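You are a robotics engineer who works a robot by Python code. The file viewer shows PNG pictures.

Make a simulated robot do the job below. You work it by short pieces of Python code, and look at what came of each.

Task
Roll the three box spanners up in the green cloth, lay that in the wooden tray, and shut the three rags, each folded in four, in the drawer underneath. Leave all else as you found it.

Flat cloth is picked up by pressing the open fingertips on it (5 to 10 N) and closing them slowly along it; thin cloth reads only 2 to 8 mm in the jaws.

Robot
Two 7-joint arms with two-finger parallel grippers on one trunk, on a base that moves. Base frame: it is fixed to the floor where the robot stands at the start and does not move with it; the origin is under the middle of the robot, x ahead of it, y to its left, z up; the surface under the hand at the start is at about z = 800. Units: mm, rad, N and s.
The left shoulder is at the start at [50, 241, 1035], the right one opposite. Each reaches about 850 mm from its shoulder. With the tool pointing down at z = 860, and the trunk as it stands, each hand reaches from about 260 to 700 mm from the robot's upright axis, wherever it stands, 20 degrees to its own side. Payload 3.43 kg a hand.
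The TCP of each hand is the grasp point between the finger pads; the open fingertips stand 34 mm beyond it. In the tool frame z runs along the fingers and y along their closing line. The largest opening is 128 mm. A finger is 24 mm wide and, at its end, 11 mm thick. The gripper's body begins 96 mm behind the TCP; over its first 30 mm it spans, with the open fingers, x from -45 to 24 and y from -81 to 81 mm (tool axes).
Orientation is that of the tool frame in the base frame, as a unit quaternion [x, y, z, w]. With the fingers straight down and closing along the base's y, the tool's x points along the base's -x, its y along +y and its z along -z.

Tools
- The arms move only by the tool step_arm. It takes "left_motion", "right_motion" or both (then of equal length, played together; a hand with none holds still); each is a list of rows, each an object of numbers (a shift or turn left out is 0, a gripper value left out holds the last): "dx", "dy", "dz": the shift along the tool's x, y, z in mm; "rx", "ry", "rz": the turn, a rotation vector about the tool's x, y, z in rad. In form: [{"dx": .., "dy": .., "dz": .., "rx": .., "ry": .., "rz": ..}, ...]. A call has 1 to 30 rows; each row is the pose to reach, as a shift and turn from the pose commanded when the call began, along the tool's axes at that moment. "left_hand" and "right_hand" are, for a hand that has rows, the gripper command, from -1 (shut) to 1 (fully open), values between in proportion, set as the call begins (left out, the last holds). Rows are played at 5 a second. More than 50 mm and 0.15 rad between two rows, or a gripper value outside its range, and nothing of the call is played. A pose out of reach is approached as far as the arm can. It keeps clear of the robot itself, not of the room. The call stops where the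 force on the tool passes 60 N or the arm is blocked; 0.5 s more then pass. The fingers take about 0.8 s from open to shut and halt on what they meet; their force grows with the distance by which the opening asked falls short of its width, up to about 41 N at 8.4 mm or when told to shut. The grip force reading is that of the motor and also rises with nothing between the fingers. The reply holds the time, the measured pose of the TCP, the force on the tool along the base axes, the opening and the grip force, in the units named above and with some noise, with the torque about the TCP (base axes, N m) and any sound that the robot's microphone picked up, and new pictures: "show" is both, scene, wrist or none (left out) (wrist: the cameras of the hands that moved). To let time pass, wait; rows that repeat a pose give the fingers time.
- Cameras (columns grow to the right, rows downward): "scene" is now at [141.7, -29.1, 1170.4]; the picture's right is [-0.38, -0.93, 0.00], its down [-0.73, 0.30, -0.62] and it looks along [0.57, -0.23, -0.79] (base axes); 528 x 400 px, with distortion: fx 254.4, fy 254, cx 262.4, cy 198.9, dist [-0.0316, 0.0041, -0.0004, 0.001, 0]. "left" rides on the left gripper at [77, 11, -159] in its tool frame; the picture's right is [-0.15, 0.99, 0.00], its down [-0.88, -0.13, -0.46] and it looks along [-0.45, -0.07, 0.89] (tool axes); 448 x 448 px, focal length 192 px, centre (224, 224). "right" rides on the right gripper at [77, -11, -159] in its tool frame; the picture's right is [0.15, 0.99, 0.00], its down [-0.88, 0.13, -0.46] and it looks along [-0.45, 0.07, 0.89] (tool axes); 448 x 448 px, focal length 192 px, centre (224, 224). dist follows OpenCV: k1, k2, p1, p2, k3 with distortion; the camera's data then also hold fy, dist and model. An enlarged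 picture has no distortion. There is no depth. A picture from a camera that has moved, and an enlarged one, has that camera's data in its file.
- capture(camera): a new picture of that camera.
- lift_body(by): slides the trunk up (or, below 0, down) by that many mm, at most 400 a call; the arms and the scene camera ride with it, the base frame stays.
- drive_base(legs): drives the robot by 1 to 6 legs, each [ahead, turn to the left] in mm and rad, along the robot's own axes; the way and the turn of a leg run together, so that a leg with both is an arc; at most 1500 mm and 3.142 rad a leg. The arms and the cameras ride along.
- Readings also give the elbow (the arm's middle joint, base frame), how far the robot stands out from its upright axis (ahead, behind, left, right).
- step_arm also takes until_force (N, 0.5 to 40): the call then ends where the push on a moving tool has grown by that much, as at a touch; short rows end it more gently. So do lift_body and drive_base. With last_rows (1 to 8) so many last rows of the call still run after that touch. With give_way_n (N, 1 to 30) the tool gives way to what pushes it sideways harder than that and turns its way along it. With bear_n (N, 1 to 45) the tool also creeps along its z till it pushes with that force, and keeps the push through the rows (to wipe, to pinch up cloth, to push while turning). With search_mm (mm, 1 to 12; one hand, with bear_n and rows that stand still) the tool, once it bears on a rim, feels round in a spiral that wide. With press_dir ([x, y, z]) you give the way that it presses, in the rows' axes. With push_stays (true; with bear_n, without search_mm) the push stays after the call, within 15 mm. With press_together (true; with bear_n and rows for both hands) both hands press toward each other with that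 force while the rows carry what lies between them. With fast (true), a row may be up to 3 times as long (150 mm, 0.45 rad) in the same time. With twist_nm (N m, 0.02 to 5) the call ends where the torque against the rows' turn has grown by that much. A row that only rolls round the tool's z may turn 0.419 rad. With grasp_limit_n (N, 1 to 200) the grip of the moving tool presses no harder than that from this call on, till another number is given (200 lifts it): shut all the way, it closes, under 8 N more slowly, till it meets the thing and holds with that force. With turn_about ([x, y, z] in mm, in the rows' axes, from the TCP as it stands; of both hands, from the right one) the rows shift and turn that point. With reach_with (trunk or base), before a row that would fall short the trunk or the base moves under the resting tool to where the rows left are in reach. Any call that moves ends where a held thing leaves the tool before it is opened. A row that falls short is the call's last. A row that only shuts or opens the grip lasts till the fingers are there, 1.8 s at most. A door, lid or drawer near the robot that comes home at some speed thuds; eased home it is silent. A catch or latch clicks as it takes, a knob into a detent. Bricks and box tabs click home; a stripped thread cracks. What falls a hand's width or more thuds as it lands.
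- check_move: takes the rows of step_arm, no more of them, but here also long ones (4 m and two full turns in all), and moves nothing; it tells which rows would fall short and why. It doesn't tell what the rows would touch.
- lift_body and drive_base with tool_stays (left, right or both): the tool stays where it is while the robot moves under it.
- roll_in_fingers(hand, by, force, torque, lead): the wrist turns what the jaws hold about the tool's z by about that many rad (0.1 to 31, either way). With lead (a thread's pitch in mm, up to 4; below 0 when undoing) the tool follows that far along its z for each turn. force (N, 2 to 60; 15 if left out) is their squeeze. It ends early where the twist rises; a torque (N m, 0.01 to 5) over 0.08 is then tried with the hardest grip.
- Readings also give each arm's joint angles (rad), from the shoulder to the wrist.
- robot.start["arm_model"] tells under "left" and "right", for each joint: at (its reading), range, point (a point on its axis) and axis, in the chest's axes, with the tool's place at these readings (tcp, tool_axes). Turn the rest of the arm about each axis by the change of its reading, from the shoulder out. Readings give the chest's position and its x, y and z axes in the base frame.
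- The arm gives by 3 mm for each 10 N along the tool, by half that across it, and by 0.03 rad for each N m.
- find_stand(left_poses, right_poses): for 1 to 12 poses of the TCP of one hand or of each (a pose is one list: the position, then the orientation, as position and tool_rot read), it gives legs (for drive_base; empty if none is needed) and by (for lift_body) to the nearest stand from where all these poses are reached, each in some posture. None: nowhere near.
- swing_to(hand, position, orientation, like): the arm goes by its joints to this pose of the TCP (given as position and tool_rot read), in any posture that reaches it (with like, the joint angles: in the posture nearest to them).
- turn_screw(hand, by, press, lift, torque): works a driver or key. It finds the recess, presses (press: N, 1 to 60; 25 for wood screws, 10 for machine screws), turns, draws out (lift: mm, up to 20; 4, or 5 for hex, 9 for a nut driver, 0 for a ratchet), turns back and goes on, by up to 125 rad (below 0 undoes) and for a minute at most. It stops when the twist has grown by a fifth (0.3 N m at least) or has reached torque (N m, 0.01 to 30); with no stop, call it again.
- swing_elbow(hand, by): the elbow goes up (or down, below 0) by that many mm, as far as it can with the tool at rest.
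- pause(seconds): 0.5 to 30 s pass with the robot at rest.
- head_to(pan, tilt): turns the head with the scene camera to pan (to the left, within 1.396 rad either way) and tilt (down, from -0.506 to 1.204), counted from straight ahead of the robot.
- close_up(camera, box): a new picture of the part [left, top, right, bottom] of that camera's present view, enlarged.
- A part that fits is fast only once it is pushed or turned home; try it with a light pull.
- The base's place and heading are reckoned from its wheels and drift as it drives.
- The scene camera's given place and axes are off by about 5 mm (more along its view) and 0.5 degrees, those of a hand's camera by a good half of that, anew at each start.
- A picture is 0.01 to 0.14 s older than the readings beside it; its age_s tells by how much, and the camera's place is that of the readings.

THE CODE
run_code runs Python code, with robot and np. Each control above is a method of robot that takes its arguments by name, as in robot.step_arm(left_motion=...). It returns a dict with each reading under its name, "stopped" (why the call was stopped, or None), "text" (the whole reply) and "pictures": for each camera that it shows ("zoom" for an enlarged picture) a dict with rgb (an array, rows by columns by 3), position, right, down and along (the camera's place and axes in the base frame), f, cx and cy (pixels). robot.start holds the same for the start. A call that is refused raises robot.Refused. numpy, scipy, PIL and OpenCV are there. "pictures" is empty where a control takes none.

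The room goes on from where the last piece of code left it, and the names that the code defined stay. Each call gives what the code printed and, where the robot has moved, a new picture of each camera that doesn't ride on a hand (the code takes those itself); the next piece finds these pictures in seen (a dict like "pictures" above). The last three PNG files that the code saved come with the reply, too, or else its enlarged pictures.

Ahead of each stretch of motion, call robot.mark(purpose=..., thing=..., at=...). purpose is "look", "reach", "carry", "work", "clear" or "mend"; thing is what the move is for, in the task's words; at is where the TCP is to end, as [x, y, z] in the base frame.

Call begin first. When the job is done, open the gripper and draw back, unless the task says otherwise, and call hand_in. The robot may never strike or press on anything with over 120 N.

Request:
begin()

```text
The code runs in /workdir/runs/start0.
t: 0.0
left_position: [570.2, 65.7, 887.7]
left_tool_rot: [0.0, 1.0, 0.0, 0.0]
left_contact_force: [0.0, 0.0, 0.0]
left_moment: [0.0, 0.0, 0.0]
left_opening: 127.8
left_gripper_force: 0.0
left_joint angles: [1.712, 0.162, -1.515, 0.986, 1.646, -1.714, 0.833]
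left_elbow: [356.0, 272.0, 1080.0]
right_position: [414.5, -387.8, 922.0]
right_tool_rot: [0.0, 1.0, 0.0, 0.0]
right_contact_force: [0.0, 0.0, 0.0]
right_moment: [0.0, 0.0, 0.0]
right_opening: 127.8
right_gripper_force: 0.0
right_joint angles: [-0.414, 2.136, 0.459, 1.796, 2.068, -1.443, 0.438]
right_elbow: [136.0, -498.0, 1186.0]
trunk travel left (down, up): [-206.0, 195.0]
robot x, y, heading: [-1.9, -2.4, -0.0]
stands out: [620.0, 280.0, 340.0, 570.0]
chest position: [0.0, -0.0, 1034.9]
chest axes: [[1.0, 0.0, 0.0], [0.0, 1.0, 0.0], [0.0, 0.0, 1.0]]
head pan, tilt: [-0.386, 0.906]
at 0 s; pictures: scene
```

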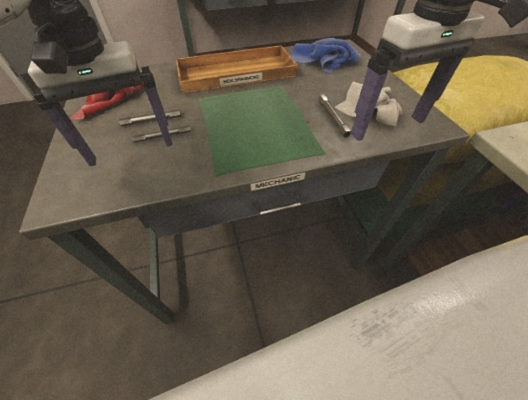

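```python
from PIL import Image
import cv2
s=robot.start
print({k:v for k,v in s.items() if k not in('pictures','text')})
p=s['pictures']['scene']
print({k:v for k,v in p.items() if k!='rgb'})
for c in ['left','right']:
    r=robot.capture(camera=c)
    pp=r['pictures'][c]
    Image.fromarray(pp['rgb']).resize((896,896),Image.LANCZOS).save(c+'.png')
    print({k:v for k,v in pp.items() if k!='rgb'})
r=robot.close_up(camera='scene',box=[0,0,528,300])
print(r['pictures']['zoom']['rgb'].shape)
Image.fromarray(r['pictures']['zoom']['rgb']).save('z.png')
```

```text
{'stopped': None, 't': 0.0, 'left_position': [570.2, 65.7, 887.7], 'left_tool_rot': [0.0, 1.0, 0.0, 0.0], 'left_contact_force': [0.0, 0.0, 0.0], 'left_moment': [0.0, 0.0, 0.0], 'left_opening': 127.8, 'left_gripper_force': 0.0, 'left_joint angles': [1.712, 0.162, -1.515, 0.986, 1.646, -1.714, 0.833], 'left_elbow': [356.0, 272.0, 1080.0], 'right_position': [414.5, -387.8, 922.0], 'right_tool_rot': [0.0, 1.0, 0.0, 0.0], 'right_contact_force': [0.0, 0.0, 0.0], 'right_moment': [0.0, 0.0, 0.0], 'right_opening': 127.8, 'right_gripper_force': 0.0, 'right_joint angles': [-0.414, 2.136, 0.459, 1.796, 2.068, -1.443, 0.438], 'right_elbow': [136.0, -498.0, 1186.0], 'trunk travel left (down, up)': [-206.0, 195.0], 'robot x, y, heading': [-1.9, -2.4, -0.0], 'stands out': [620.0, 280.0, 340.0, 570.0], 'chest position': [0.0, -0.0, 1034.9], 'chest axes': [[1.0, 0.0, 0.0], [0.0, 1.0, 0.0], [0.0, 0.0, 1.0]], 'head pan, tilt': [-0.386, 0.906], 'arm_model': {'left': {'at': [1.71234, 0.16301, -1.5146, 0.98629, 1.64515, -1.71374, 0.83339], 'range': [[-1.15192, 2.96706], [-0.40143, 2.56563], [-2.56563, 2.56563], [0.03491, 2.51327], [-2.86234, 2.86234], [-2.00713, 2.00713], [-3.00197, 3.00197]], 'point': [[50.0, 176.7, 0.0], [50.0, 241.1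, 0.0], [140.8, 256.2, 13.0], [355.9, 271.8, 44.7], [434.4, 215.1, 59.9], [570.3, 65.7, 88.9], [570.3, 65.7, 33.9]], 'axis': [[0.0, -1.0, 0.0], [-0.1411, 0.0, 0.99], [-0.9769, -0.1623, -0.1393], [0.1499, -0.0554, -0.9871], [-0.6662, 0.7321, -0.1422], [-0.7397, -0.673, 0.0006], [0.0006, 0.0003, 1.0]], 'slides': [False, False, False, False, False, False, False], 'tcp': [570.2, 65.6, -147.1], 'tool_axes': [[-1.0, -0.0008, 0.0006], [-0.0008, 1.0, -0.0003], [-0.0006, -0.0003, -1.0]]}, 'right': {'at': [-0.41417, 2.13558, 0.45989, 1.79559, 2.06804, -1.44409, 0.4372], 'range': [[-1.15192, 2.96706], [-0.40143, 2.56563], [-2.56563, 2.56563], [0.03491, 2.51327], [-2.86234, 2.86234], [-2.00713, 2.00713], [-3.00197, 3.00197]], 'point': [[50.0, -176.8, 0.0], [50.0, -241.2, 0.0], [70.0, -319.7, 45.6], [136.2, -498.2, 151.6], [231.0, -473.3, 148.9], [414.4, -387.7, 123.2], [414.4, -387.7, 68.2]], 'axis': [[0.0, -1.0, 0.0], [-0.9155, 0.0, 0.4024], [0.2154, -0.8447, 0.49], [-0.1017, 0.4797, 0.8715], [0.8988, 0.4199, -0.1262], [0.4233, -0.906, 0.0006], [0.0005, -0.0005, -1.0]], 'slides': [False, False, False, False, False, False, False], 'tcp': [414.5, -387.8, -112.8], 'tool_axes': [[-1.0, 0.0001, -0.0005], [0.0001, 1.0, -0.0005], [0.0005, -0.0005, -1.0]]}}}
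{'position': array([ 141.7,  -29.1, 1170.4]), 'right': array([-0.3759, -0.9267,  0.    ]), 'down': array([-0.729 ,  0.2957, -0.6173]), 'along': array([ 0.5721, -0.232 , -0.7867]), 'f': 254.4, 'cx': 262.4, 'cy': 198.9, 'fy': 254.0, 'dist': array([-0.0316,  0.0041, -0.0004,  0.001 ,  0.    ]), 'model': 'radial', 'age_s': 0.049}
{'position': array([ 493.5,   76.6, 1046.4]), 'right': array([1.472e-01, 9.891e-01, 1.000e-04]), 'down': array([ 0.8804, -0.131 ,  0.4559]), 'along': array([ 0.451 , -0.0671, -0.8901]), 'f': 192.1, 'cx': 224.0, 'cy': 224.0, 'age_s': 0.047}
{'position': array([ 338. , -398.5, 1081.1]), 'right': array([-1.450e-01,  9.894e-01, -4.000e-04]), 'down': array([0.8801, 0.1291, 0.4568]), 'along': array([ 0.4521,  0.0659, -0.8895]), 'f': 192.1, 'cx': 224.0, 'cy': 224.0, 'age_s': 0.02}
(399, 528, 3)
at 0 s; pictures: left.png, right.png, z.png
```

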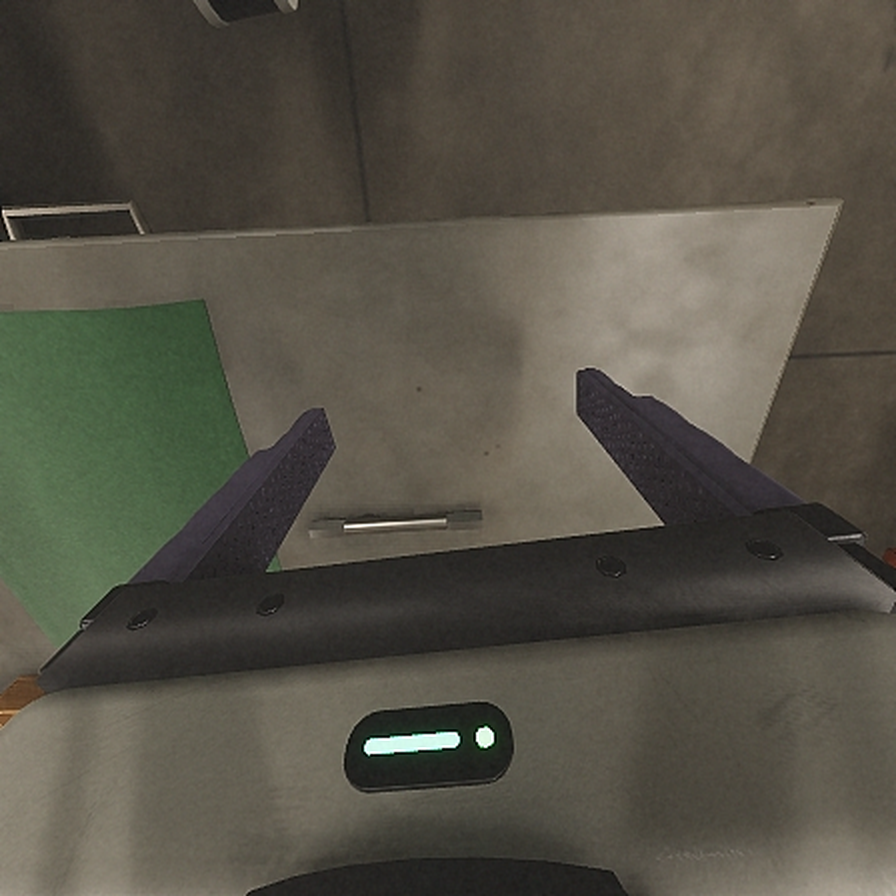

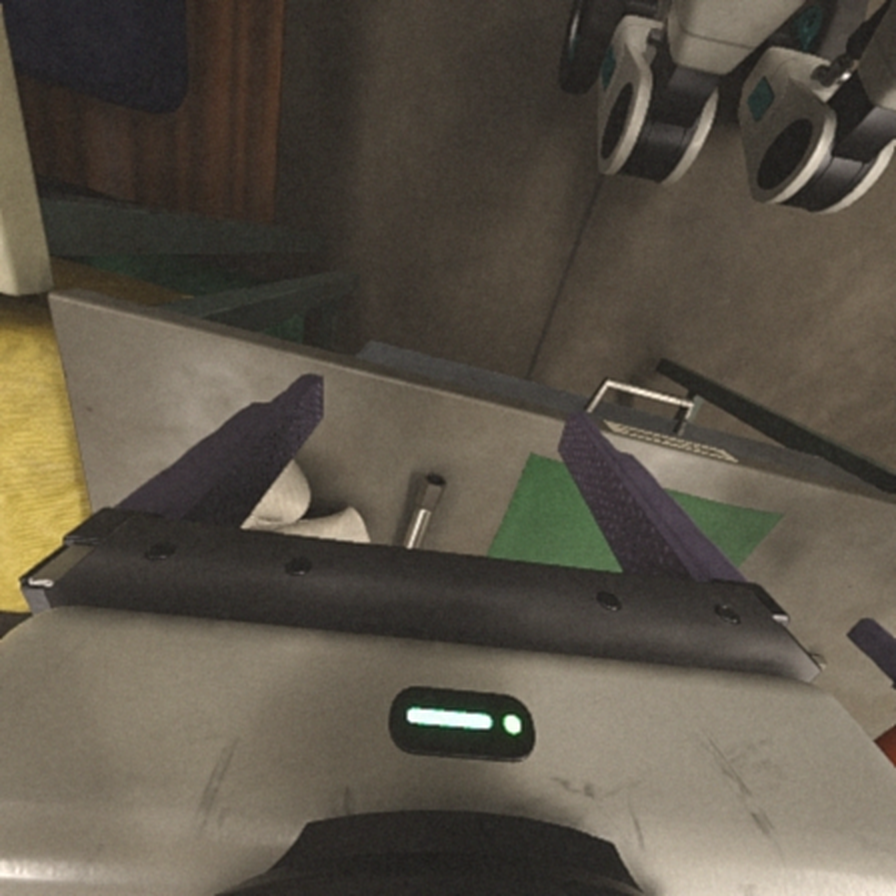

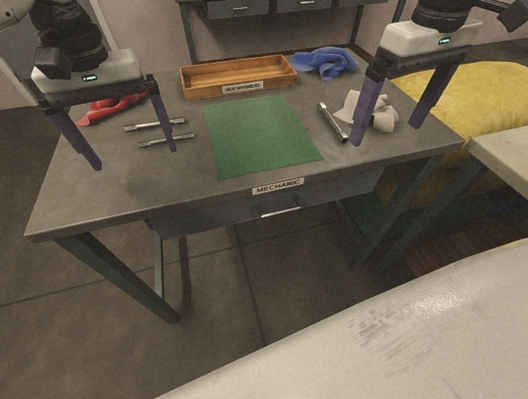

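```python
import pickle
def zoom(box,cam='scene',name=None,scale=2):
    r=robot.close_up(camera=cam,box=box)
    p=r['pictures']['zoom']
    if name:
        im=Image.fromarray(p['rgb']); im.resize((im.width*scale,im.height*scale),Image.LANCZOS).save(name)
    return p
Z1=zoom([60,60,210,170],name='z1.png')
Z2=zoom([170,30,340,180],name='z2.png')
Z3=zoom([280,30,430,150],name='z3.png')
for z in (Z1,Z2,Z3): print({k:v for k,v in z.items() if k!='rgb'}, z['rgb'].shape)
```

```text
{'position': array([ 141.7,  -29.1, 1170.4]), 'right': array([-0.3759, -0.9267,  0.    ]), 'down': array([-0.729 ,  0.2957, -0.6173]), 'along': array([ 0.5721, -0.232 , -0.7867]), 'f': 860.5, 'cx': 705.6, 'cy': 490.6, 'age_s': 0.049} (399, 528, 3)
{'position': array([ 141.7,  -29.1, 1170.4]), 'right': array([-0.3759, -0.9267,  0.    ]), 'down': array([-0.729 ,  0.2957, -0.6173]), 'along': array([ 0.5721, -0.232 , -0.7867]), 'f': 662.7, 'cx': 284.2, 'cy': 448.4, 'age_s': 0.049} (399, 528, 3)
{'position': array([ 141.7,  -29.1, 1170.4]), 'right': array([-0.3759, -0.9267,  0.    ]), 'down': array([-0.729 ,  0.2957, -0.6173]), 'along': array([ 0.5721, -0.232 , -0.7867]), 'f': 817.9, 'cx': -40.0, 'cy': 556.8, 'age_s': 0.049} (399, 528, 3)
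at 0 s; pictures: z1.png, z2.png, z3.png
```

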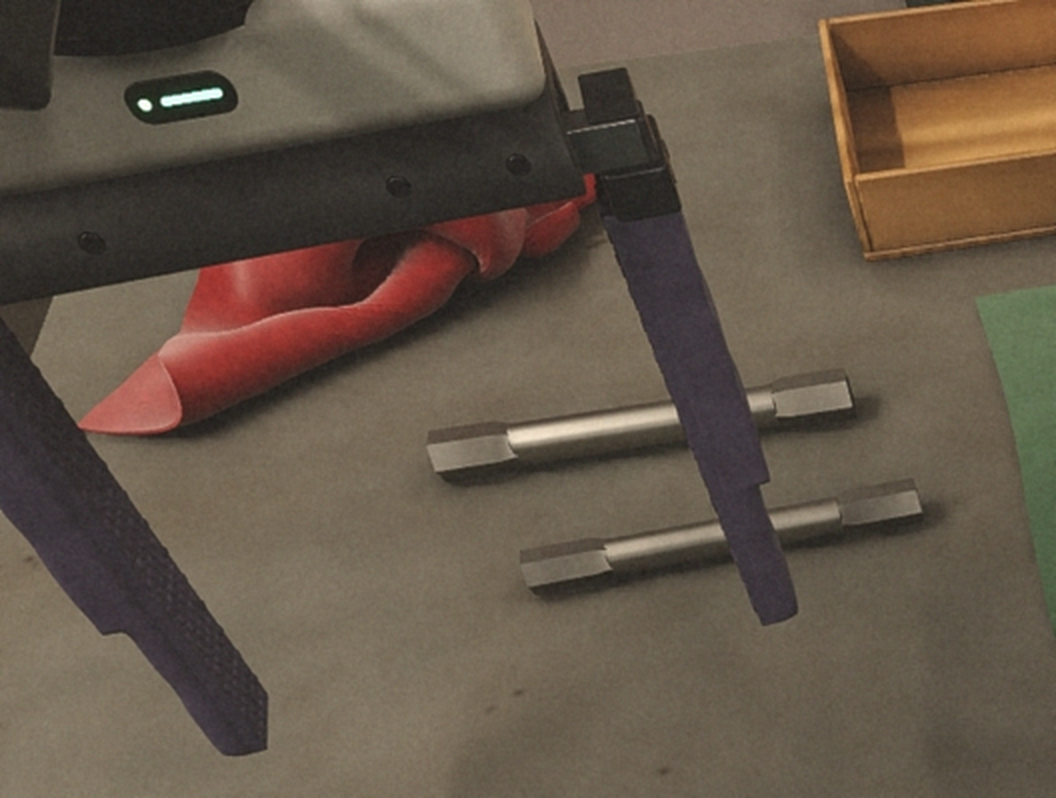

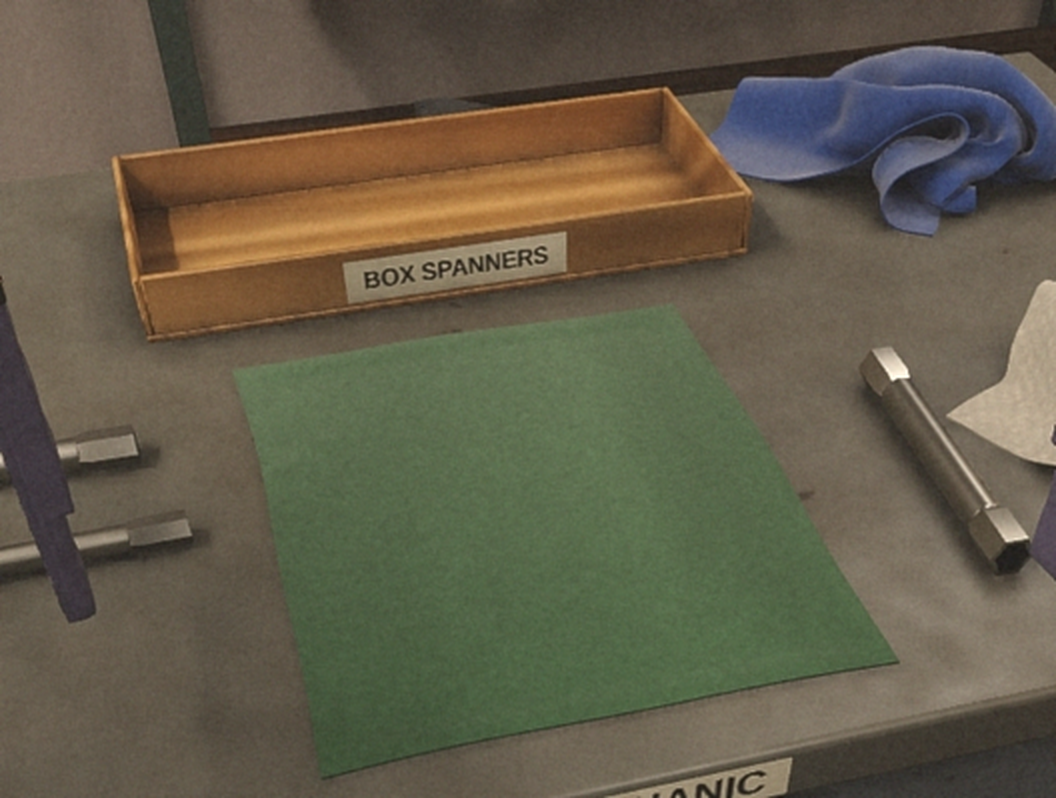

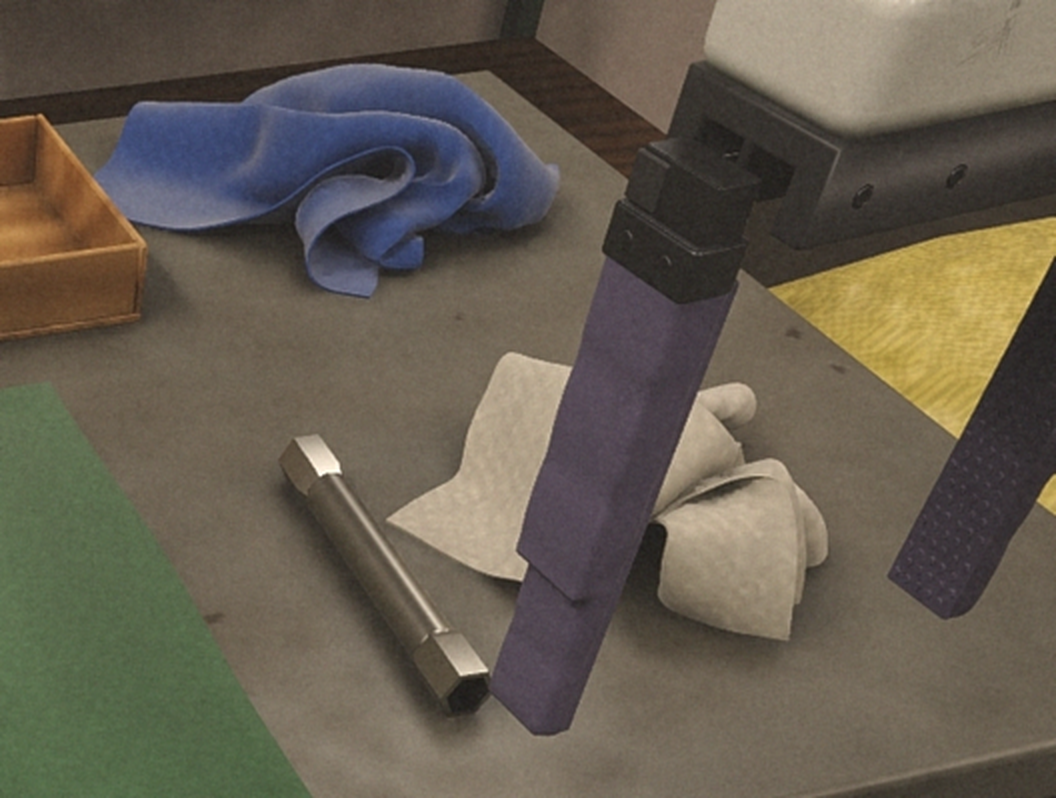

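```python
from scipy.spatial.transform import Rotation as Rot, Slerp
from PIL import ImageDraw
def ray(p,u,v):
    x=(u-p['cx'])/p['f']; y=(v-p['cy'])/p.get('fy',p['f'])
    if 'dist' in p and p['dist'] is not None:
        K=np.array([[p['f'],0,p['cx']],[0,p.get('fy',p['f']),p['cy']],[0,0,1.]])
        x,y=cv2.undistortPoints(np.array([[[u,v]]],float),K,np.array(p['dist'],float))[0,0]
    d=np.array(p['right'])*x+np.array(p['down'])*y+np.array(p['along'])
    return np.array(p['position'],float),d/np.linalg.norm(d)
def onz(p,u,v,z=800):
    o,d=ray(p,u,v); return o+d*(z-o[2])/d[2]
def proj(p,P):
    P=np.asarray(P,float); q=P-np.array(p['position'])
    zc=q@np.array(p['along']); x=q@np.array(p['right'])/zc; y=q@np.array(p['down'])/zc
    if 'dist' in p and p['dist'] is not None:
        k1,k2,p1,p2,k3=p['dist']; r2=x*x+y*y; k=1+k1*r2+k2*r2*r2+k3*r2**3
        x,y=x*k+2*p1*x*y+p2*(r2+2*x*x), y*k+p1*(r2+2*y*y)+2*p2*x*y
    u=p['f']*x+p['cx']; v=p.get('fy',p['f'])*y+p['cy']
    u=np.where(zc>1,u,-1e4); v=np.where(zc>1,v,-1e4)
    return np.stack([u,v],-1)
def tri(*obs):
    A=np.zeros((3,3));b=np.zeros(3)
    for p,u,v in obs:
        o,d=ray(p,u,v); M=np.eye(3)-np.outer(d,d); A+=M;b+=M@o
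    X=np.linalg.solve(A,b)
    res=[]
    for p,u,v in obs:
        o,d=ray(p,u,v); res.append(np.linalg.norm(np.cross(X-o,d)))
    return X,np.round(res,1)
def ortho(ps,xr,yr,z=800,s=1.0,name=None,grid=50):
    # top view: up = +x, left = +y
    if isinstance(ps,dict): ps=[ps]
    xs=np.arange(xr[1],xr[0],-1/s); ys=np.arange(yr[1],yr[0],-1/s)
    Y,X=np.meshgrid(ys,xs); P=np.stack([X,Y,np.full_like(X,z)],-1)
    out=np.zeros(X.shape+(3,),np.uint8)
    for p in ps:
        uv=proj(p,P).astype(np.float32); h,w=p['rgb'].shape[:2]
        im=cv2.remap(np.ascontiguousarray(p['rgb']),uv[...,0],uv[...,1],cv2.INTER_CUBIC)
        m=(uv[...,0]>=1)&(uv[...,0]<w-2)&(uv[...,1]>=1)&(uv[...,1]<h-2)
        out[m]=im[m]
    raw=out.copy()
    if name:
        I=Image.fromarray(out).convert('RGBA'); ov=Image.new('RGBA',I.size,(0,0,0,0)); d=ImageDraw.Draw(ov)
        if grid:
            for x in range(int(np.ceil(xr[0]/grid))*grid,int(xr[1])+1,grid):
                v=(xr[1]-x)*s; d.line([(0,v),(I.width,v)],fill=(255,255,0,70)); d.text((2,v+1),str(x),fill=(255,255,0,255))
            for y in range(int(np.ceil(yr[0]/grid))*grid,int(yr[1])+1,grid):
                u=(yr[1]-y)*s; d.line([(u,0),(u,I.height)],fill=(255,255,0,70)); d.text((u+2,2),str(y),fill=(0,255,255,255))
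        Image.alpha_composite(I,ov).convert('RGB').save(name)
    return raw
S0=s['pictures']['scene']
Z0=zoom([0,140,260,336]); Z4=zoom([200,130,420,260],name='z4.png'); Z5=zoom([380,80,528,200])
_=ortho([S0,Z0,Z4,Z5,Z2,Z1,Z3],(350,1100),(-850,400),s=1.0,name='o.png')
```

```text
at 0 s; pictures: z4.png, o.png
```

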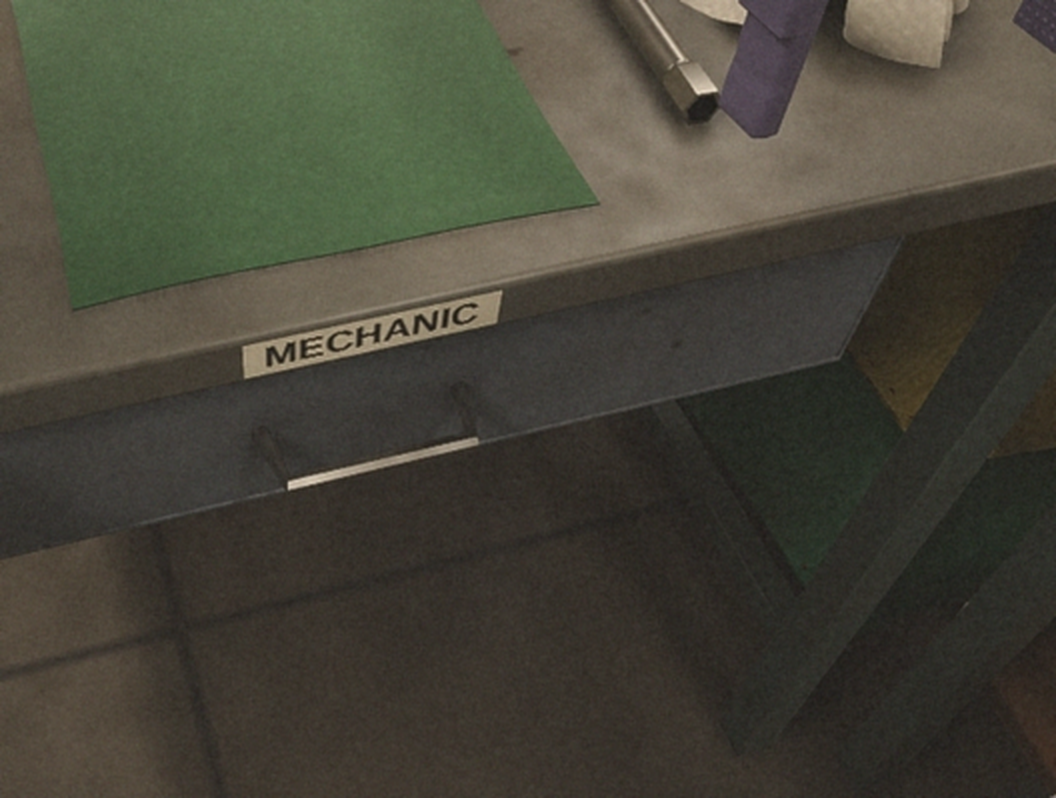

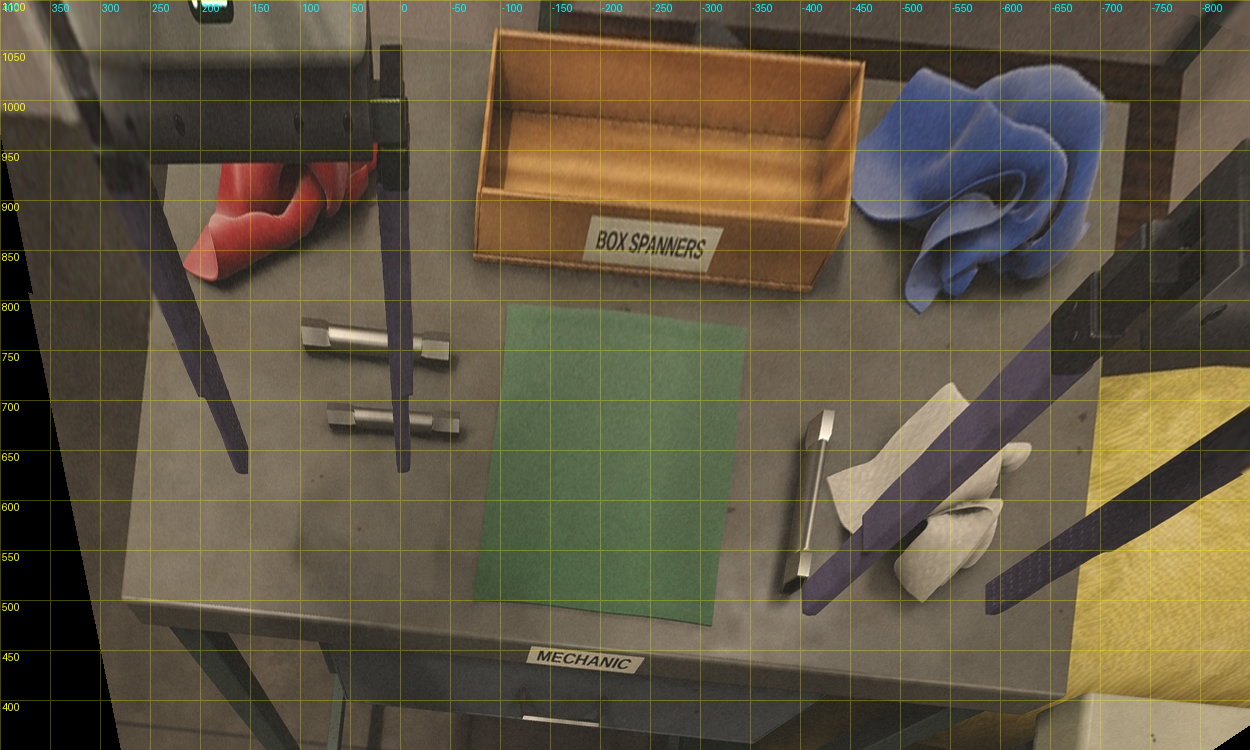

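```python
L0=robot.capture(camera='left')['pictures']['left']; R0=robot.capture(camera='right')['pictures']['right']
def h(u,v): return ((u+0.5)/2-0.5,(v+0.5)/2-0.5)
print('cloth NL',tri((Z4,*h(73,310)),(L0,*h(205,300)),(R0,*h(783,515))))
print('cloth NR',tri((Z4,*h(599,204)),(R0,*h(530,453))))
print('handle L',tri((Z4,*h(288,486)),(L0,*h(133,205)),(R0,*h(693,404))))
print('handle R',tri((Z4,*h(478,441)),(L0,*h(4,210)),(R0,*h(608,382))))
print('handle root L',tri((Z4,*h(262,434)),(R0,*h(680,428))))
print('table NL',tri((S0,19,232),(L0,*h(842,203))))
print('table NR',tri((S0,470,136),(R0,*h(50,295))))
print('drawer BR',tri((Z4,*h(838,358)),(R0,*h(368,343))))
for nm,(u,v) in dict(knee=(660,180),knee2=(820,210),wheel=(575,90)).items():
    print(nm,[np.round(onz(R0,*h(u,v),z)) for z in (0,100,200,300,400,500,600)])
print('L knee',[np.round(onz(L0,*h(240,22),z)) for z in (0,100,200,300,400,500,600)])
for nm,pose,hand in [('red',[880,120,834,0,1,0,0],'left'),('blue',[900,-570,834,0,1,0,0],'right'),('tray',[900,-260,860,0,1,0,0],'right')]:
    r=robot.find_stand(**{hand+'_poses':[pose]}); print(nm,r['text'])
```

```text
cloth NL (array([499.51282384, -72.02690539, 801.68068665]), array([0.9, 2.2, 2.9]))
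cloth NR (array([ 474.6709673 , -310.59322579,  800.02102302]), array([0.5, 0.5]))
handle L (array([ 432.90413589, -141.34382828,  724.62533708]), array([1.1, 1.7, 2.5]))
handle R (array([ 422.77147936, -231.99234128,  726.18622554]), array([1.3, 1.8, 2.9]))
handle root L (array([ 463.13261628, -141.7391102 ,  723.72061459]), array([0.9, 0.9]))
table NL (array([501.29095317, 281.83304087, 803.53796262]), array([4.9, 4.9]))
table NR (array([ 404.52709105, -667.32692011,  796.52031535]), array([0.1, 0.1]))
drawer BR (array([ 436.82580981, -471.20527499,  664.16874566]), array([0.1, 0.1]))
knee [array([121.,  67.,   0.]), array([141.,  24., 100.]), array([161., -19., 200.]), array([181., -62., 300.]), array([ 201., -105.,  400.]), array([ 221., -148.,  500.]), array([ 241., -191.,  600.])]
knee2 [array([122., 470.,   0.]), array([142., 389., 100.]), array([162., 309., 200.]), array([182., 229., 300.]), array([202., 149., 400.]), array([222.,  68., 500.]), array([242., -12., 600.])]
wheel [array([  -4., -176.,    0.]), array([  27., -196.,  100.]), array([  59., -217.,  200.]), array([  91., -238.,  300.]), array([ 122., -258.,  400.]), array([ 154., -279.,  500.]), array([ 186., -299.,  600.])]
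L knee [array([  39., -267.,    0.]), array([  83., -234.,  100.]), array([ 126., -201.,  200.]), array([ 169., -168.,  300.]), array([ 213., -136.,  400.]), array([ 256., -103.,  500.]), array([300., -70., 600.])]
red legs: [[300.0, 0.0], [0.0, -0.262]]
by: 0.0
blue legs: [[0.0, -1.03], [437.3, 0.0], [0.0, 1.553]]
by: 0.0
tray legs: [[225.0, 0.0], [0.0, 1.047]]
by: 0.0
at 0 s; pictures: scene
```

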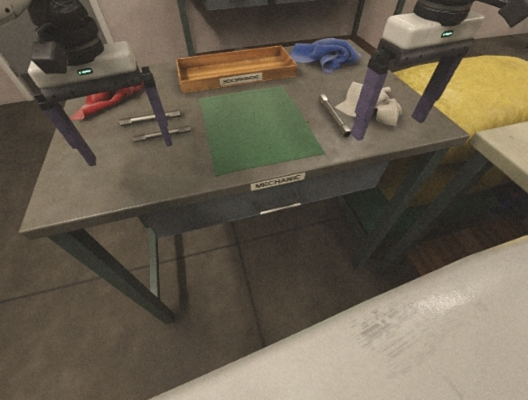

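```python
Z6=zoom([430,100,528,200],name='z6.png')
print([np.round(onz(S0,u,v,1100)) for u,v in [(150,400),(340,317),(528,235)]])
_=ortho([R0,S0],(-300,900),(-1100,500),z=0,s=0.7,name='floor.png',grid=100)
Image.fromarray(np.clip((S0['rgb']/255.)**0.6*255,0,255).astype(np.uint8)).resize((1056,800),Image.LANCZOS).save('bright.png')
```

```text
[array([ 150.,   -6., 1100.]), array([ 149.,  -54., 1100.]), array([ 147., -124., 1100.])]
at 0 s; pictures: z6.png, floor.png, bright.png
```

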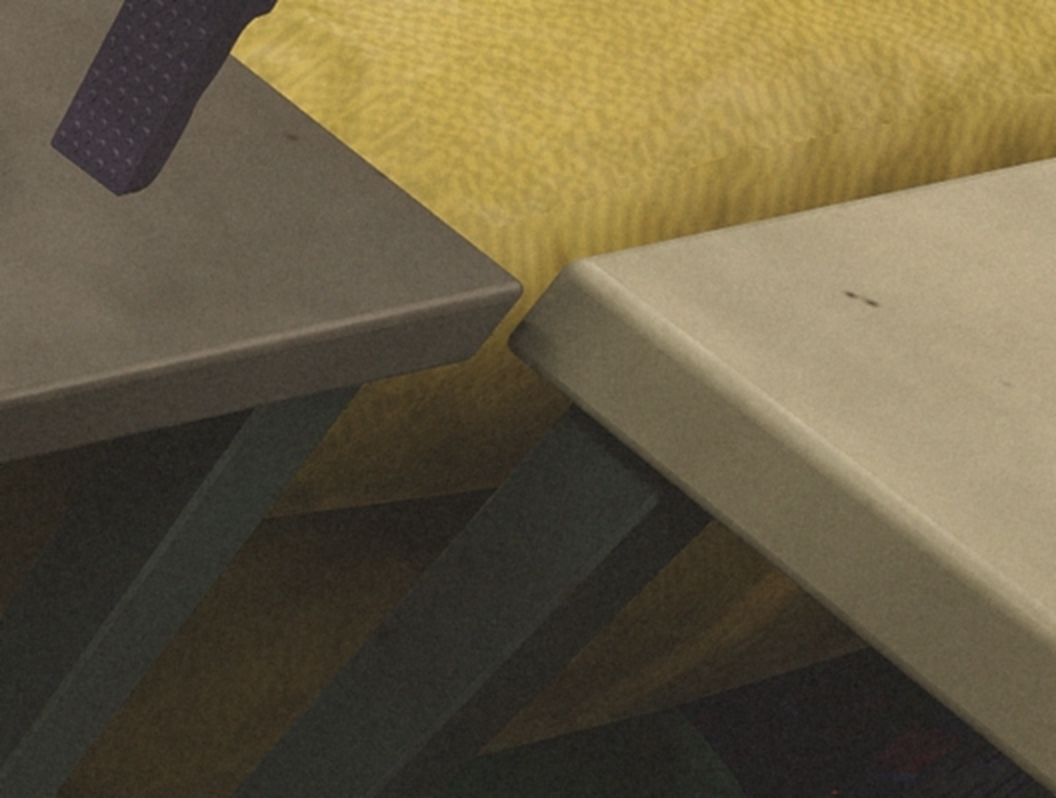

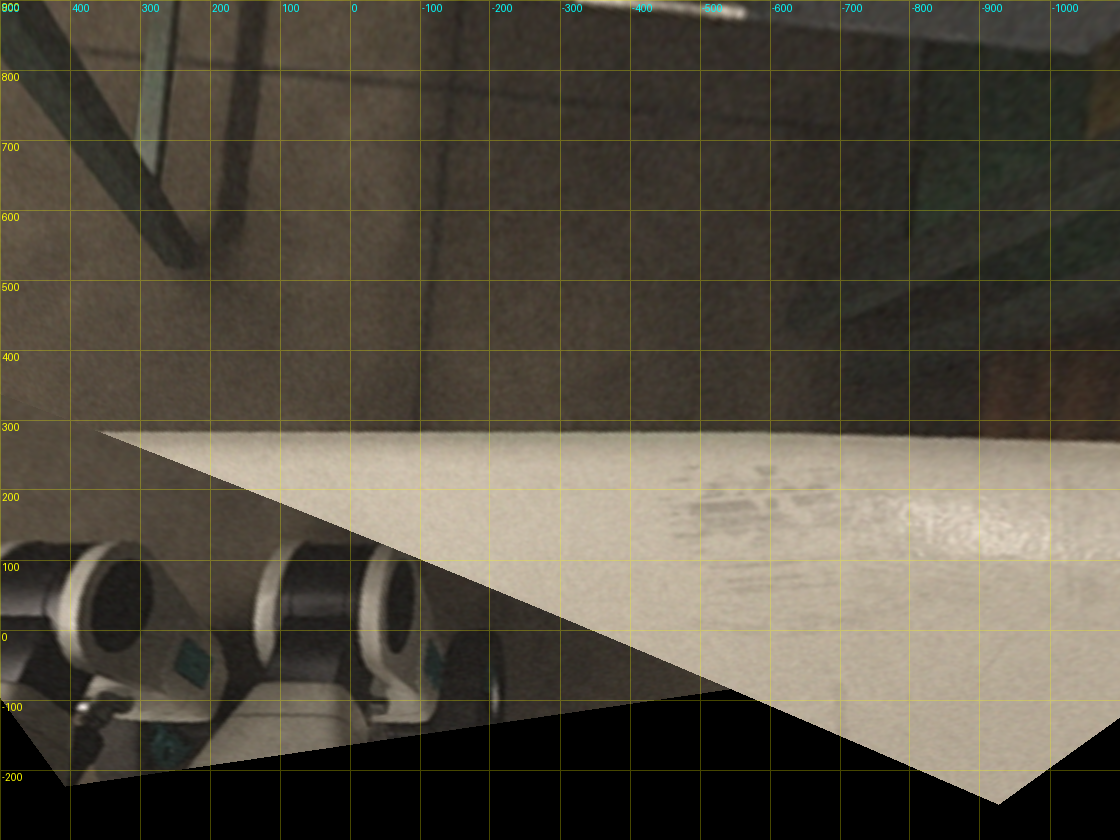

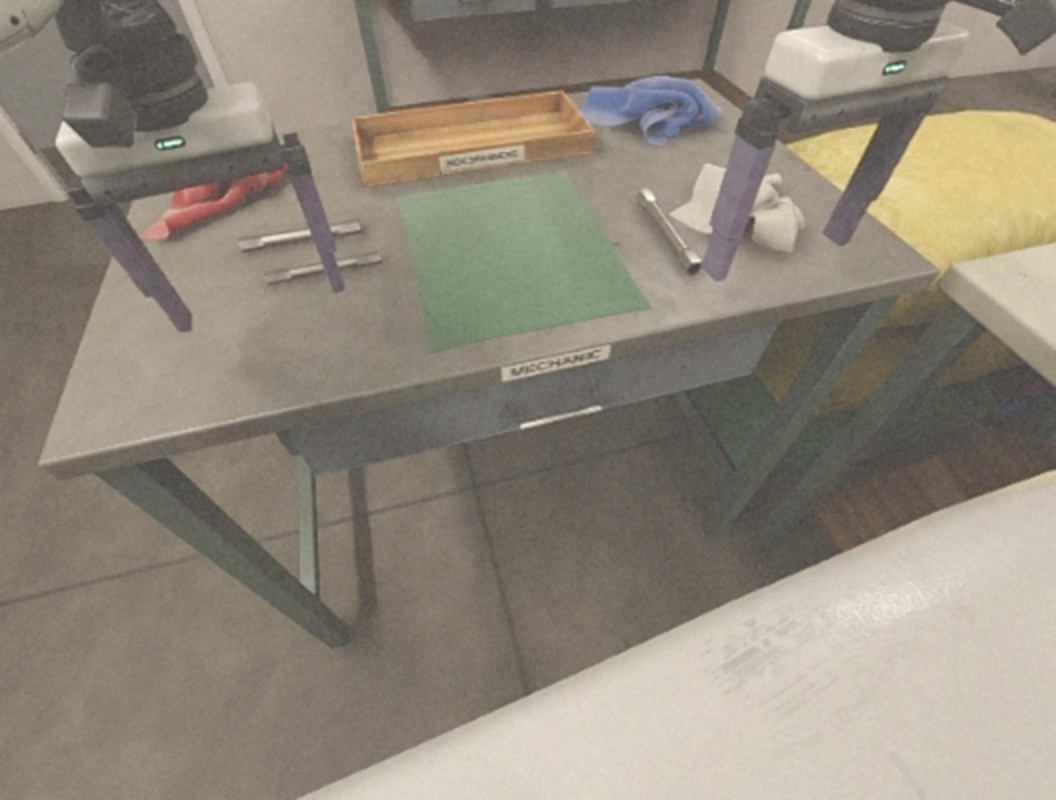

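```python
from scipy.interpolate import PchipInterpolator
LAST=dict(robot.start); CMD={}
def meas(hand,r=None):
    r=r or LAST
    return np.array(r[hand+'_position'],float),Rot.from_quat(r[hand+'_tool_rot'])
def sync(r=None):
    for hd in('left','right'): CMD[hd]=meas(hd,r)
def upd(r):
    LAST.update({k:v for k,v in r.items() if k!='pictures'}); return r
sync()
def brief(r=None):
    r=r or LAST
    print('t',r['t'],'stopped',r.get('stopped'))
    for hd in('left','right'):
        if hd+'_position' in r:
            print(' ',hd,'T',np.round(toT(r[hd+'_position']),1),'F',r[hd+'_contact_force'],'open',r[hd+'_opening'],'gf',r[hd+'_gripper_force'],'J',np.round(r[hd+'_joint angles'],2).tolist())
TF=dict(o=np.array([453.5,-193.5,800.]),a=np.radians(-5.87))
def RT(): return Rot.from_euler('z',TF['a'])
def W(u,v=None,w=None):
    q=np.array(u if v is None else [u,v,w],float); return TF['o']+RT().apply(q)
def toT(P): return RT().inv().apply(np.asarray(P,float)-TF['o'])
RD=Rot.from_quat([0,1,0,0])
def ori(yaw=0,fwd=0,left=0,base=None):
    # degrees, table frame: yaw about up, then fingers lean forward (+u) and to the left (+v)
    t=Rot.from_rotvec(np.radians([left,-fwd,0]))
    return (RT() if base is None else base)*t*Rot.from_euler('z',yaw,degrees=True)*RD
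def tip(u,v,w,R,d=34):
    # pose with the fingertip middle at table point (u,v,w)
    return (W(u,v,w)-R.apply([0,0,d]),R)
def rel(base,pose):
    p0,R0_=base; p,R=pose
    d=R0_.inv().apply(p-p0); rv=(R0_.inv()*R).as_rotvec()
    return dict(dx=float(d[0]),dy=float(d[1]),dz=float(d[2]),rx=float(rv[0]),ry=float(rv[1]),rz=float(rv[2]))
def plan(wps,v=42,w=0.13,ease=True):
    # wps: {hand:[pose,...]} of equal length; v may be a list (per segment). returns {hand:[pose per row]}
    hs=list(wps); n=len(wps[hs[0]]); vs=v if isinstance(v,(list,tuple)) else [v]*n
    P={hd:[CMD[hd]]+list(wps[hd]) for hd in hs}
    dur=[max(max(np.linalg.norm(P[hd][i+1][0]-P[hd][i][0])/vs[i],(P[hd][i][1].inv()*P[hd][i+1][1]).magnitude()/w) for hd in hs)+1e-3 for i in range(n)]
    T=np.r_[0,np.cumsum(dur)]
    f={hd:(PchipInterpolator(T,np.array([q[0] for q in P[hd]])) if n>1 else None,Slerp(T,Rot.concatenate([q[1] for q in P[hd]]))) for hd in hs}
    N=max(1,int(np.ceil(T[-1]+(1 if ease and T[-1]>1.5 else 0))))
    while True:
        st=np.ones(N)
        if ease and N>=3: st[0]=st[-1]=0.5
        ts=np.minimum(np.cumsum(st)/st.sum()*T[-1],T[-1])
        out={}
        for hd in hs:
            ps=f[hd][0](ts) if n>1 else P[hd][0][0]+np.outer(ts/T[-1],P[hd][1][0]-P[hd][0][0])
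            rs=f[hd][1](ts); out[hd]=[(ps[i],rs[i]) for i in range(N)]
        ok=True
        for hd in hs:
            q=[CMD[hd]]+out[hd]
            for a,b in zip(q[:-1],q[1:]):
                if np.linalg.norm(a[0]-b[0])>49 or (a[1].inv()*b[1]).magnitude()>0.147: ok=False
        if ok: return out
        N+=1
def check(wps,**k):
    out=plan(wps,**k); N=len(next(iter(out.values())))
    idx=np.unique(np.round(np.linspace(0,N-1,min(N,30))).astype(int))
    r=robot.check_move(**{hd+'_motion':[rel(CMD[hd],out[hd][i]) for i in idx] for hd in out})
    return r['text']
def play(out,grip=None,show='none',quiet=False,**kw):
    N=len(next(iter(out.values()))); i=0; nch=int(np.ceil(N/30)); sz=int(np.ceil(N/nch))
    while i<N:
        args={hd+'_motion':[rel(CMD[hd],q) for q in out[hd][i:i+sz]] for hd in out}
        if grip and i==0:
            for hd,mm in grip.items(): args[hd+'_hand']=float(np.clip(mm/64-1,-1,1))
        r=upd(robot.step_arm(show=show,**args,**kw))
        bad=False
        for hd in out:
            tgt=out[hd][min(i+sz,N)-1]; m=meas(hd,r); e=np.linalg.norm(m[0]-tgt[0]); ea=(m[1].inv()*tgt[1]).magnitude()
            F=np.linalg.norm(r[hd+'_contact_force'])
            if r['stopped'] or 'bear_n' in kw or 'give_way_n' in kw or e>3+0.35*F or ea>0.05:
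                CMD[hd]=m
                if not('until_force' in kw or 'bear_n' in kw or 'give_way_n' in kw): bad=True; print('!! off',hd,round(e,1),round(ea,3)); 
            else: CMD[hd]=tgt
        if bad: print(r['text'])
        if r['stopped'] or bad: break
        i+=sz
    if not quiet: brief(r)
    return r
def go(left=None,right=None,grip=None,v=42,w=0.13,hold=0,ease=True,**kw):
    wps={}
    if left is not None: wps['left']=left if isinstance(left,list) else [left]
    if right is not None: wps['right']=right if isinstance(right,list) else [right]
    out=plan(wps,v,w,ease)
    for hd in out: out[hd]+= [out[hd][-1]]*hold
    return play(out,grip,**kw)
def jaws(grip,rows=1,**kw):
    return play({hd:[CMD[hd]]*rows for hd in grip},grip,**kw)
def mark(purpose,thing,at): robot.mark(purpose=purpose,thing=thing,at=[float(x) for x in at])
mark('reach','box spanners',[570,66,1048])
r=upd(robot.lift_body(by=160)); sync(); print(r['text'])
I=Rot.identity()
def rr(x,y,z,**k):
    R=ori(base=I,**k); return (np.array([x,y,z])-R.apply([0,0,34]),R)
print('near edge',check({'left':[rr(400,150,900,yaw=-60),rr(280,70,800,yaw=-90)],'right':[rr(400,-150,900,yaw=60),rr(280,-70,800,yaw=90)]}))
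print('grip back',check({'left':[rr(400,150,900,yaw=-60),rr(370,50,805,yaw=-90,fwd=30,left=-8)],'right':[rr(400,-150,900,yaw=60),rr(370,-50,805,yaw=90,fwd=30,left=8)]}))
print('grip fwd',check({'left':[rr(400,150,900,yaw=-60),rr(370,50,815,yaw=-90,fwd=-60,left=-8)],'right':[rr(400,-150,900,yaw=60),rr(370,-50,815,yaw=90,fwd=-60,left=8)]}))
print('tray',check({'right':[rr(500,-150,900,yaw=60),rr(700,0,810,yaw=90,fwd=30,left=0)]}))
print('tray2',check({'right':[rr(500,-150,900,yaw=60),rr(670,0,810,yaw=90,fwd=25,left=10)]}))
```

```text
t: 2.5
left_position: [570.2, 65.7, 1047.3]
left_tool_rot: [-0.001, 1.0, 0.0, 0.0]
left_contact_force: [-0.7, 0.4, -0.7]
left_moment: [0.17, 0.0, 0.16]
left_opening: 127.8
left_gripper_force: 0.0
left_joint angles: [1.712, 0.164, -1.518, 0.988, 1.646, -1.71, 0.834]
left_elbow: [356.0, 272.0, 1240.0]
right_position: [414.5, -387.9, 1081.3]
right_tool_rot: [0.0, 1.0, 0.0, 0.0]
right_contact_force: [-0.7, 0.5, -1.9]
right_moment: [-0.16, -0.26, -0.04]
right_opening: 127.8
right_gripper_force: 0.0
right_joint angles: [-0.417, 2.133, 0.461, 1.798, 2.065, -1.443, 0.438]
right_elbow: [136.0, -499.0, 1346.0]
trunk travel left (down, up): [-366.0, 35.0]
robot x, y, heading: [-1.9, -2.4, -0.0]
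stands out: [620.0, 280.0, 340.0, 570.0]
chest position: [0.1, 0.0, 1195.4]
chest axes: [[1.0, 0.0, -0.0001], [0.0, 1.0, 0.0], [0.0001, 0.0, 1.0]]
head pan, tilt: [-0.386, 0.906]
near edge right hand would fall short: row 10, 11, 12, 13, 14 (row 10: joint 1, 2 at its end (1 is at the shoulder); short by 17.0 mm and 0.052 rad; another posture of the arm reaches the last pose; with reach_with the robot looks for a place from which the rows are in reach)
grip back right hand would fall short: row 10, 11, 12, 13, 14, 15 (row 10: joint 1, 2 at its end (1 is at the shoulder); short by 20.0 mm and 0.087 rad; another posture of the arm reaches the last pose; with reach_with the robot looks for a place from which the rows are in reach)
grip fwd left hand would fall short: row 19 (row 19: joint 6 at its end (1 is at the shoulder); short by 11.0 mm and 0.07 rad; the last pose is in reach with the trunk moved by -50.0 mm; with reach_with the robot looks for a place from which the rows are in reach)
right hand would fall short: row 10, 11, 12, 13, 14, 15, 16, 17, 18, 19 (row 10: joint 1, 2 at its end (1 is at the shoulder); short by 11.0 mm and 0.07 rad; the last pose is in reach with the trunk moved by -50.0 mm; with reach_with the robot looks for a place from which the rows are in reach)
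tray right hand would fall short: row 8, 9, 10, 11, 12, 13, 14, 15, 16 (row 8: joint 1, 2 at its end (1 is at the shoulder); short by 4.0 mm and 0.017 rad; the last pose is in reach with the trunk moved by -350.0 mm; with reach_with the robot looks for a place from which the rows are in reach)
tray2 right hand would fall short: row 8, 9, 10, 11, 12, 13, 14, 15 (row 8: joint 1, 2 at its end (1 is at the shoulder); short by 12.0 mm and 0.035 rad; the last pose is in reach with the trunk moved by -200.0 mm; with reach_with the robot looks for a place from which the rows are in reach)
at 3 s; pictures: scene
```

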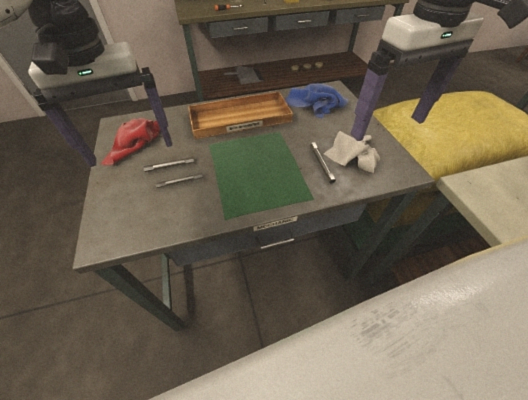

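```python
from scipy.optimize import least_squares
AM=robot.start['arm_model']
def fk(hand,q,full=False):
    m=AM[hand]; Rm=np.eye(3); t=np.zeros(3); pts=[]
    for i in range(7):
        a=np.array(m['axis'][i]); a=a/np.linalg.norm(a); p=np.array(m['point'][i])
        pts.append(Rm@p+t)
        Ri=Rot.from_rotvec(a*(q[i]-m['at'][i])).as_matrix()
        t=t+Rm@(p-Ri@p); Rm=Rm@Ri
    P=Rm@np.array(m['tcp'])+t; R=Rot.from_matrix(Rm@np.array(m['tool_axes']).T)
    return (P,R,pts) if full else (P,R)
def ik(hand,P,R,q0=None,wq=0.3):
    rg=np.array(AM[hand]['range']); mid=rg.mean(1); hw=(rg[:,1]-rg[:,0])/2
    def f(q):
        p,r=fk(hand,q); return np.r_[(p-P),200*(r.inv()*R).as_rotvec(),wq*((q-mid)/hw)**3*3]
    s_=least_squares(f,np.clip(q0,rg[:,0]+1e-3,rg[:,1]-1e-3),bounds=(rg[:,0],rg[:,1]))
    p,r,pts=fk(hand,s_.x,True)
    return s_.x,np.linalg.norm(p-P),(r.inv()*R).magnitude(),pts[3]
QL=np.array([1.2,0.6,-1.2,1.5,1.3,-1.2,0.]); 
C=np.array([0,0,1195.])
rng=np.random.default_rng(0)
P,R=rr(450,-250,900,yaw=30)
for k in range(8):
    rg=np.array(AM['right']['range']); q,e,ea,el=ik('right',P-C,R,rng.uniform(rg[:,0],rg[:,1]))
    if e<1: print(np.round(q,2),np.round(el+C))
for hz in (1195,1100,1035):
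  C=np.array([0,0,hz]); print(hz)
  for nm,pose in dict(near=rr(270,70,800,yaw=-90),back=rr(370,50,805,yaw=-90,fwd=30,left=-8),fw=rr(370,50,815,yaw=-90,fwd=-60,left=-8),fw2=rr(370,0,815,yaw=-90,fwd=-50),tray=rr(690,0,810,yaw=-90,fwd=30),tray2=rr(670,0,810,yaw=-90,fwd=25,left=-10),red=rr(620,350,800,yaw=0,fwd=10),far=rr(560,120,800,yaw=-90)).items():
    q,e,ea,el=ik('left',pose[0]-C,pose[1],QL); print('  ',nm,np.round(q,2),round(e,1),round(ea,3),np.round(el+C))
```

```text
[ 1.63  0.92 -1.72  1.84 -1.57  1.46 -2.74] [ 254. -475. 1204.]
[ 1.63  0.92 -1.72  1.84 -1.57  1.46 -2.74] [ 254. -475. 1204.]
[-1.02  2.4   0.75  1.84 -1.26  1.08 -2.81] [ 261. -440. 1306.]
1195
   near [ 1.35  0.45 -1.85  2.23  1.18 -1.41  0.26] 0.0 0.0 [ 329.  359. 1127.]
   back [ 1.    0.54 -1.7   2.29  0.38 -1.56  0.2 ] 0.0 0.0 [ 281.  383. 1043.]
   fw [ 1.24 -0.2  -2.51  0.2   2.86 -2.01 -1.22] 7.4 0.041 [ 330.  169. 1082.]
   fw2 [ 1.19 -0.33 -1.51  0.14  1.76 -2.01 -1.04] 1.8 0.009 [ 317.  121. 1091.]
   tray [ 1.21 -0.05 -1.4   0.78  0.77 -1.11 -0.62] 0.0 0.0 [ 340.  205. 1090.]
   tray2 [ 1.19  0.1  -1.36  0.94  0.94 -1.07 -0.68] 0.0 0.0 [ 340.  251. 1084.]
   red [ 1.21  0.7  -1.34  1.04  1.28 -1.27  0.34] 0.0 0.0 [ 286.  426. 1112.]
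   far [ 1.33  0.32 -1.58  1.11  1.4  -1.4  -0.76] 0.0 0.0 [ 342.  320. 1124.]
1100
   near [ 1.7   0.44 -1.8   2.32  1.54 -1.37  0.3 ] 0.0 0.0 [ 337.  357. 1132.]
   back [ 1.61  0.46 -1.88  2.43  0.83 -1.47  0.51] 0.0 0.0 [ 337.  361. 1105.]
   fw [ 1.47 -0.04 -2.17  0.59  2.69 -2.01 -1.  ] 0.1 0.0 [ 357.  214. 1058.]
   fw2 [ 1.41 -0.1  -1.7   0.66  2.18 -2.   -0.72] 0.0 0.0 [ 352.  191. 1047.]
   tray [ 1.41  0.01 -1.47  0.94  0.95 -1.25 -0.58] 0.0 0.0 [ 357.  226. 1052.]
   tray2 [ 1.39  0.15 -1.42  1.07  1.11 -1.19 -0.62] 0.0 0.0 [ 355.  269. 1048.]
   red [ 1.45  0.76 -1.48  1.14  1.42 -1.39  0.38] 0.0 0.0 [ 287.  441. 1074.]
   far [ 1.56  0.36 -1.66  1.21  1.6  -1.48 -0.72] 0.0 0.0 [ 347.  331. 1096.]
1035
   near [ 1.89  0.46 -1.71  2.32  1.78 -1.39  0.25] 0.0 0.0 [ 323.  362. 1121.]
   back [ 1.87  0.46 -1.81  2.46  1.12 -1.4   0.51] 0.0 0.0 [ 325.  362. 1116.]
   fw [ 1.65  0.01 -2.23  0.75  2.83 -2.01 -0.94] 0.1 0.0 [ 360.  229. 1046.]
   fw2 [ 1.57 -0.06 -1.8   0.76  2.4  -2.01 -0.66] 0.0 0.0 [ 358.  202. 1031.]
   tray [ 1.56  0.02 -1.51  0.96  1.1  -1.31 -0.59] 0.0 0.0 [ 360.  229. 1032.]
   tray2 [ 1.54  0.16 -1.46  1.08  1.25 -1.25 -0.62] 0.0 0.0 [ 359.  271. 1028.]
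   red [ 1.62  0.76 -1.56  1.14  1.52 -1.47  0.38] 0.0 0.0 [ 287.  441. 1047.]
   far [ 1.71  0.35 -1.7   1.2   1.72 -1.55 -0.73] 0.0 0.0 [ 345.  330. 1074.]
at 3 s; pictures: none, as the robot has not moved
```

```python
def cap(c,name=None,scale=2,gamma=1.0):
    p=robot.capture(camera=c)['pictures'][c]
    if name:
        im=Image.fromarray(np.clip((p['rgb']/255.)**gamma*255,0,255).astype(np.uint8)); im.resize((im.width*scale,im.height*scale),Image.LANCZOS).save(name)
    return p
R1=cap('right','right.png',gamma=0.7); L1=cap('left','left.png',gamma=0.7); S1=cap('scene')
_=ortho([R1,S1],(-200,700),(-1100,100),z=820,s=0.8,name='o.png',grid=100)
q0=np.array(LAST['right_joint angles']); C=np.array([0,0,1195.])
P,R=rr(400,-260,1000,yaw=0)
q1,e,ea,el=ik('right',P-C,R,QL); print(np.round(q1,2),e,el+C)
for t in np.linspace(0,1,9):
    p,r_,pts=fk('right',q0+(q1-q0)*t,True); print(np.round(p+C),np.round(pts[3]+C))
```

```text
[ 1.91  1.03 -1.73  2.02  1.79 -1.62  0.98] 0.001106796809134524 [ 216.41963362 -497.36543269 1251.0808975 ]
[ 414. -388. 1081.] [ 136. -499. 1346.]
[ 385. -436. 1077.] [  86. -522. 1323.]
[ 363. -450. 1056.] [  55. -539. 1283.]
[ 357. -433. 1030.] [  49. -549. 1239.]
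[ 363. -394. 1010.] [  67. -551. 1200.]
[ 375. -345. 1002.] [ 103. -547. 1178.]
[ 386. -299. 1006.] [ 147. -536. 1179.]
[ 393. -268. 1017.] [ 189. -519. 1204.]
[ 400. -260. 1034.] [ 216. -497. 1251.]
at 3 s; pictures: right.png, left.png, o.png
```

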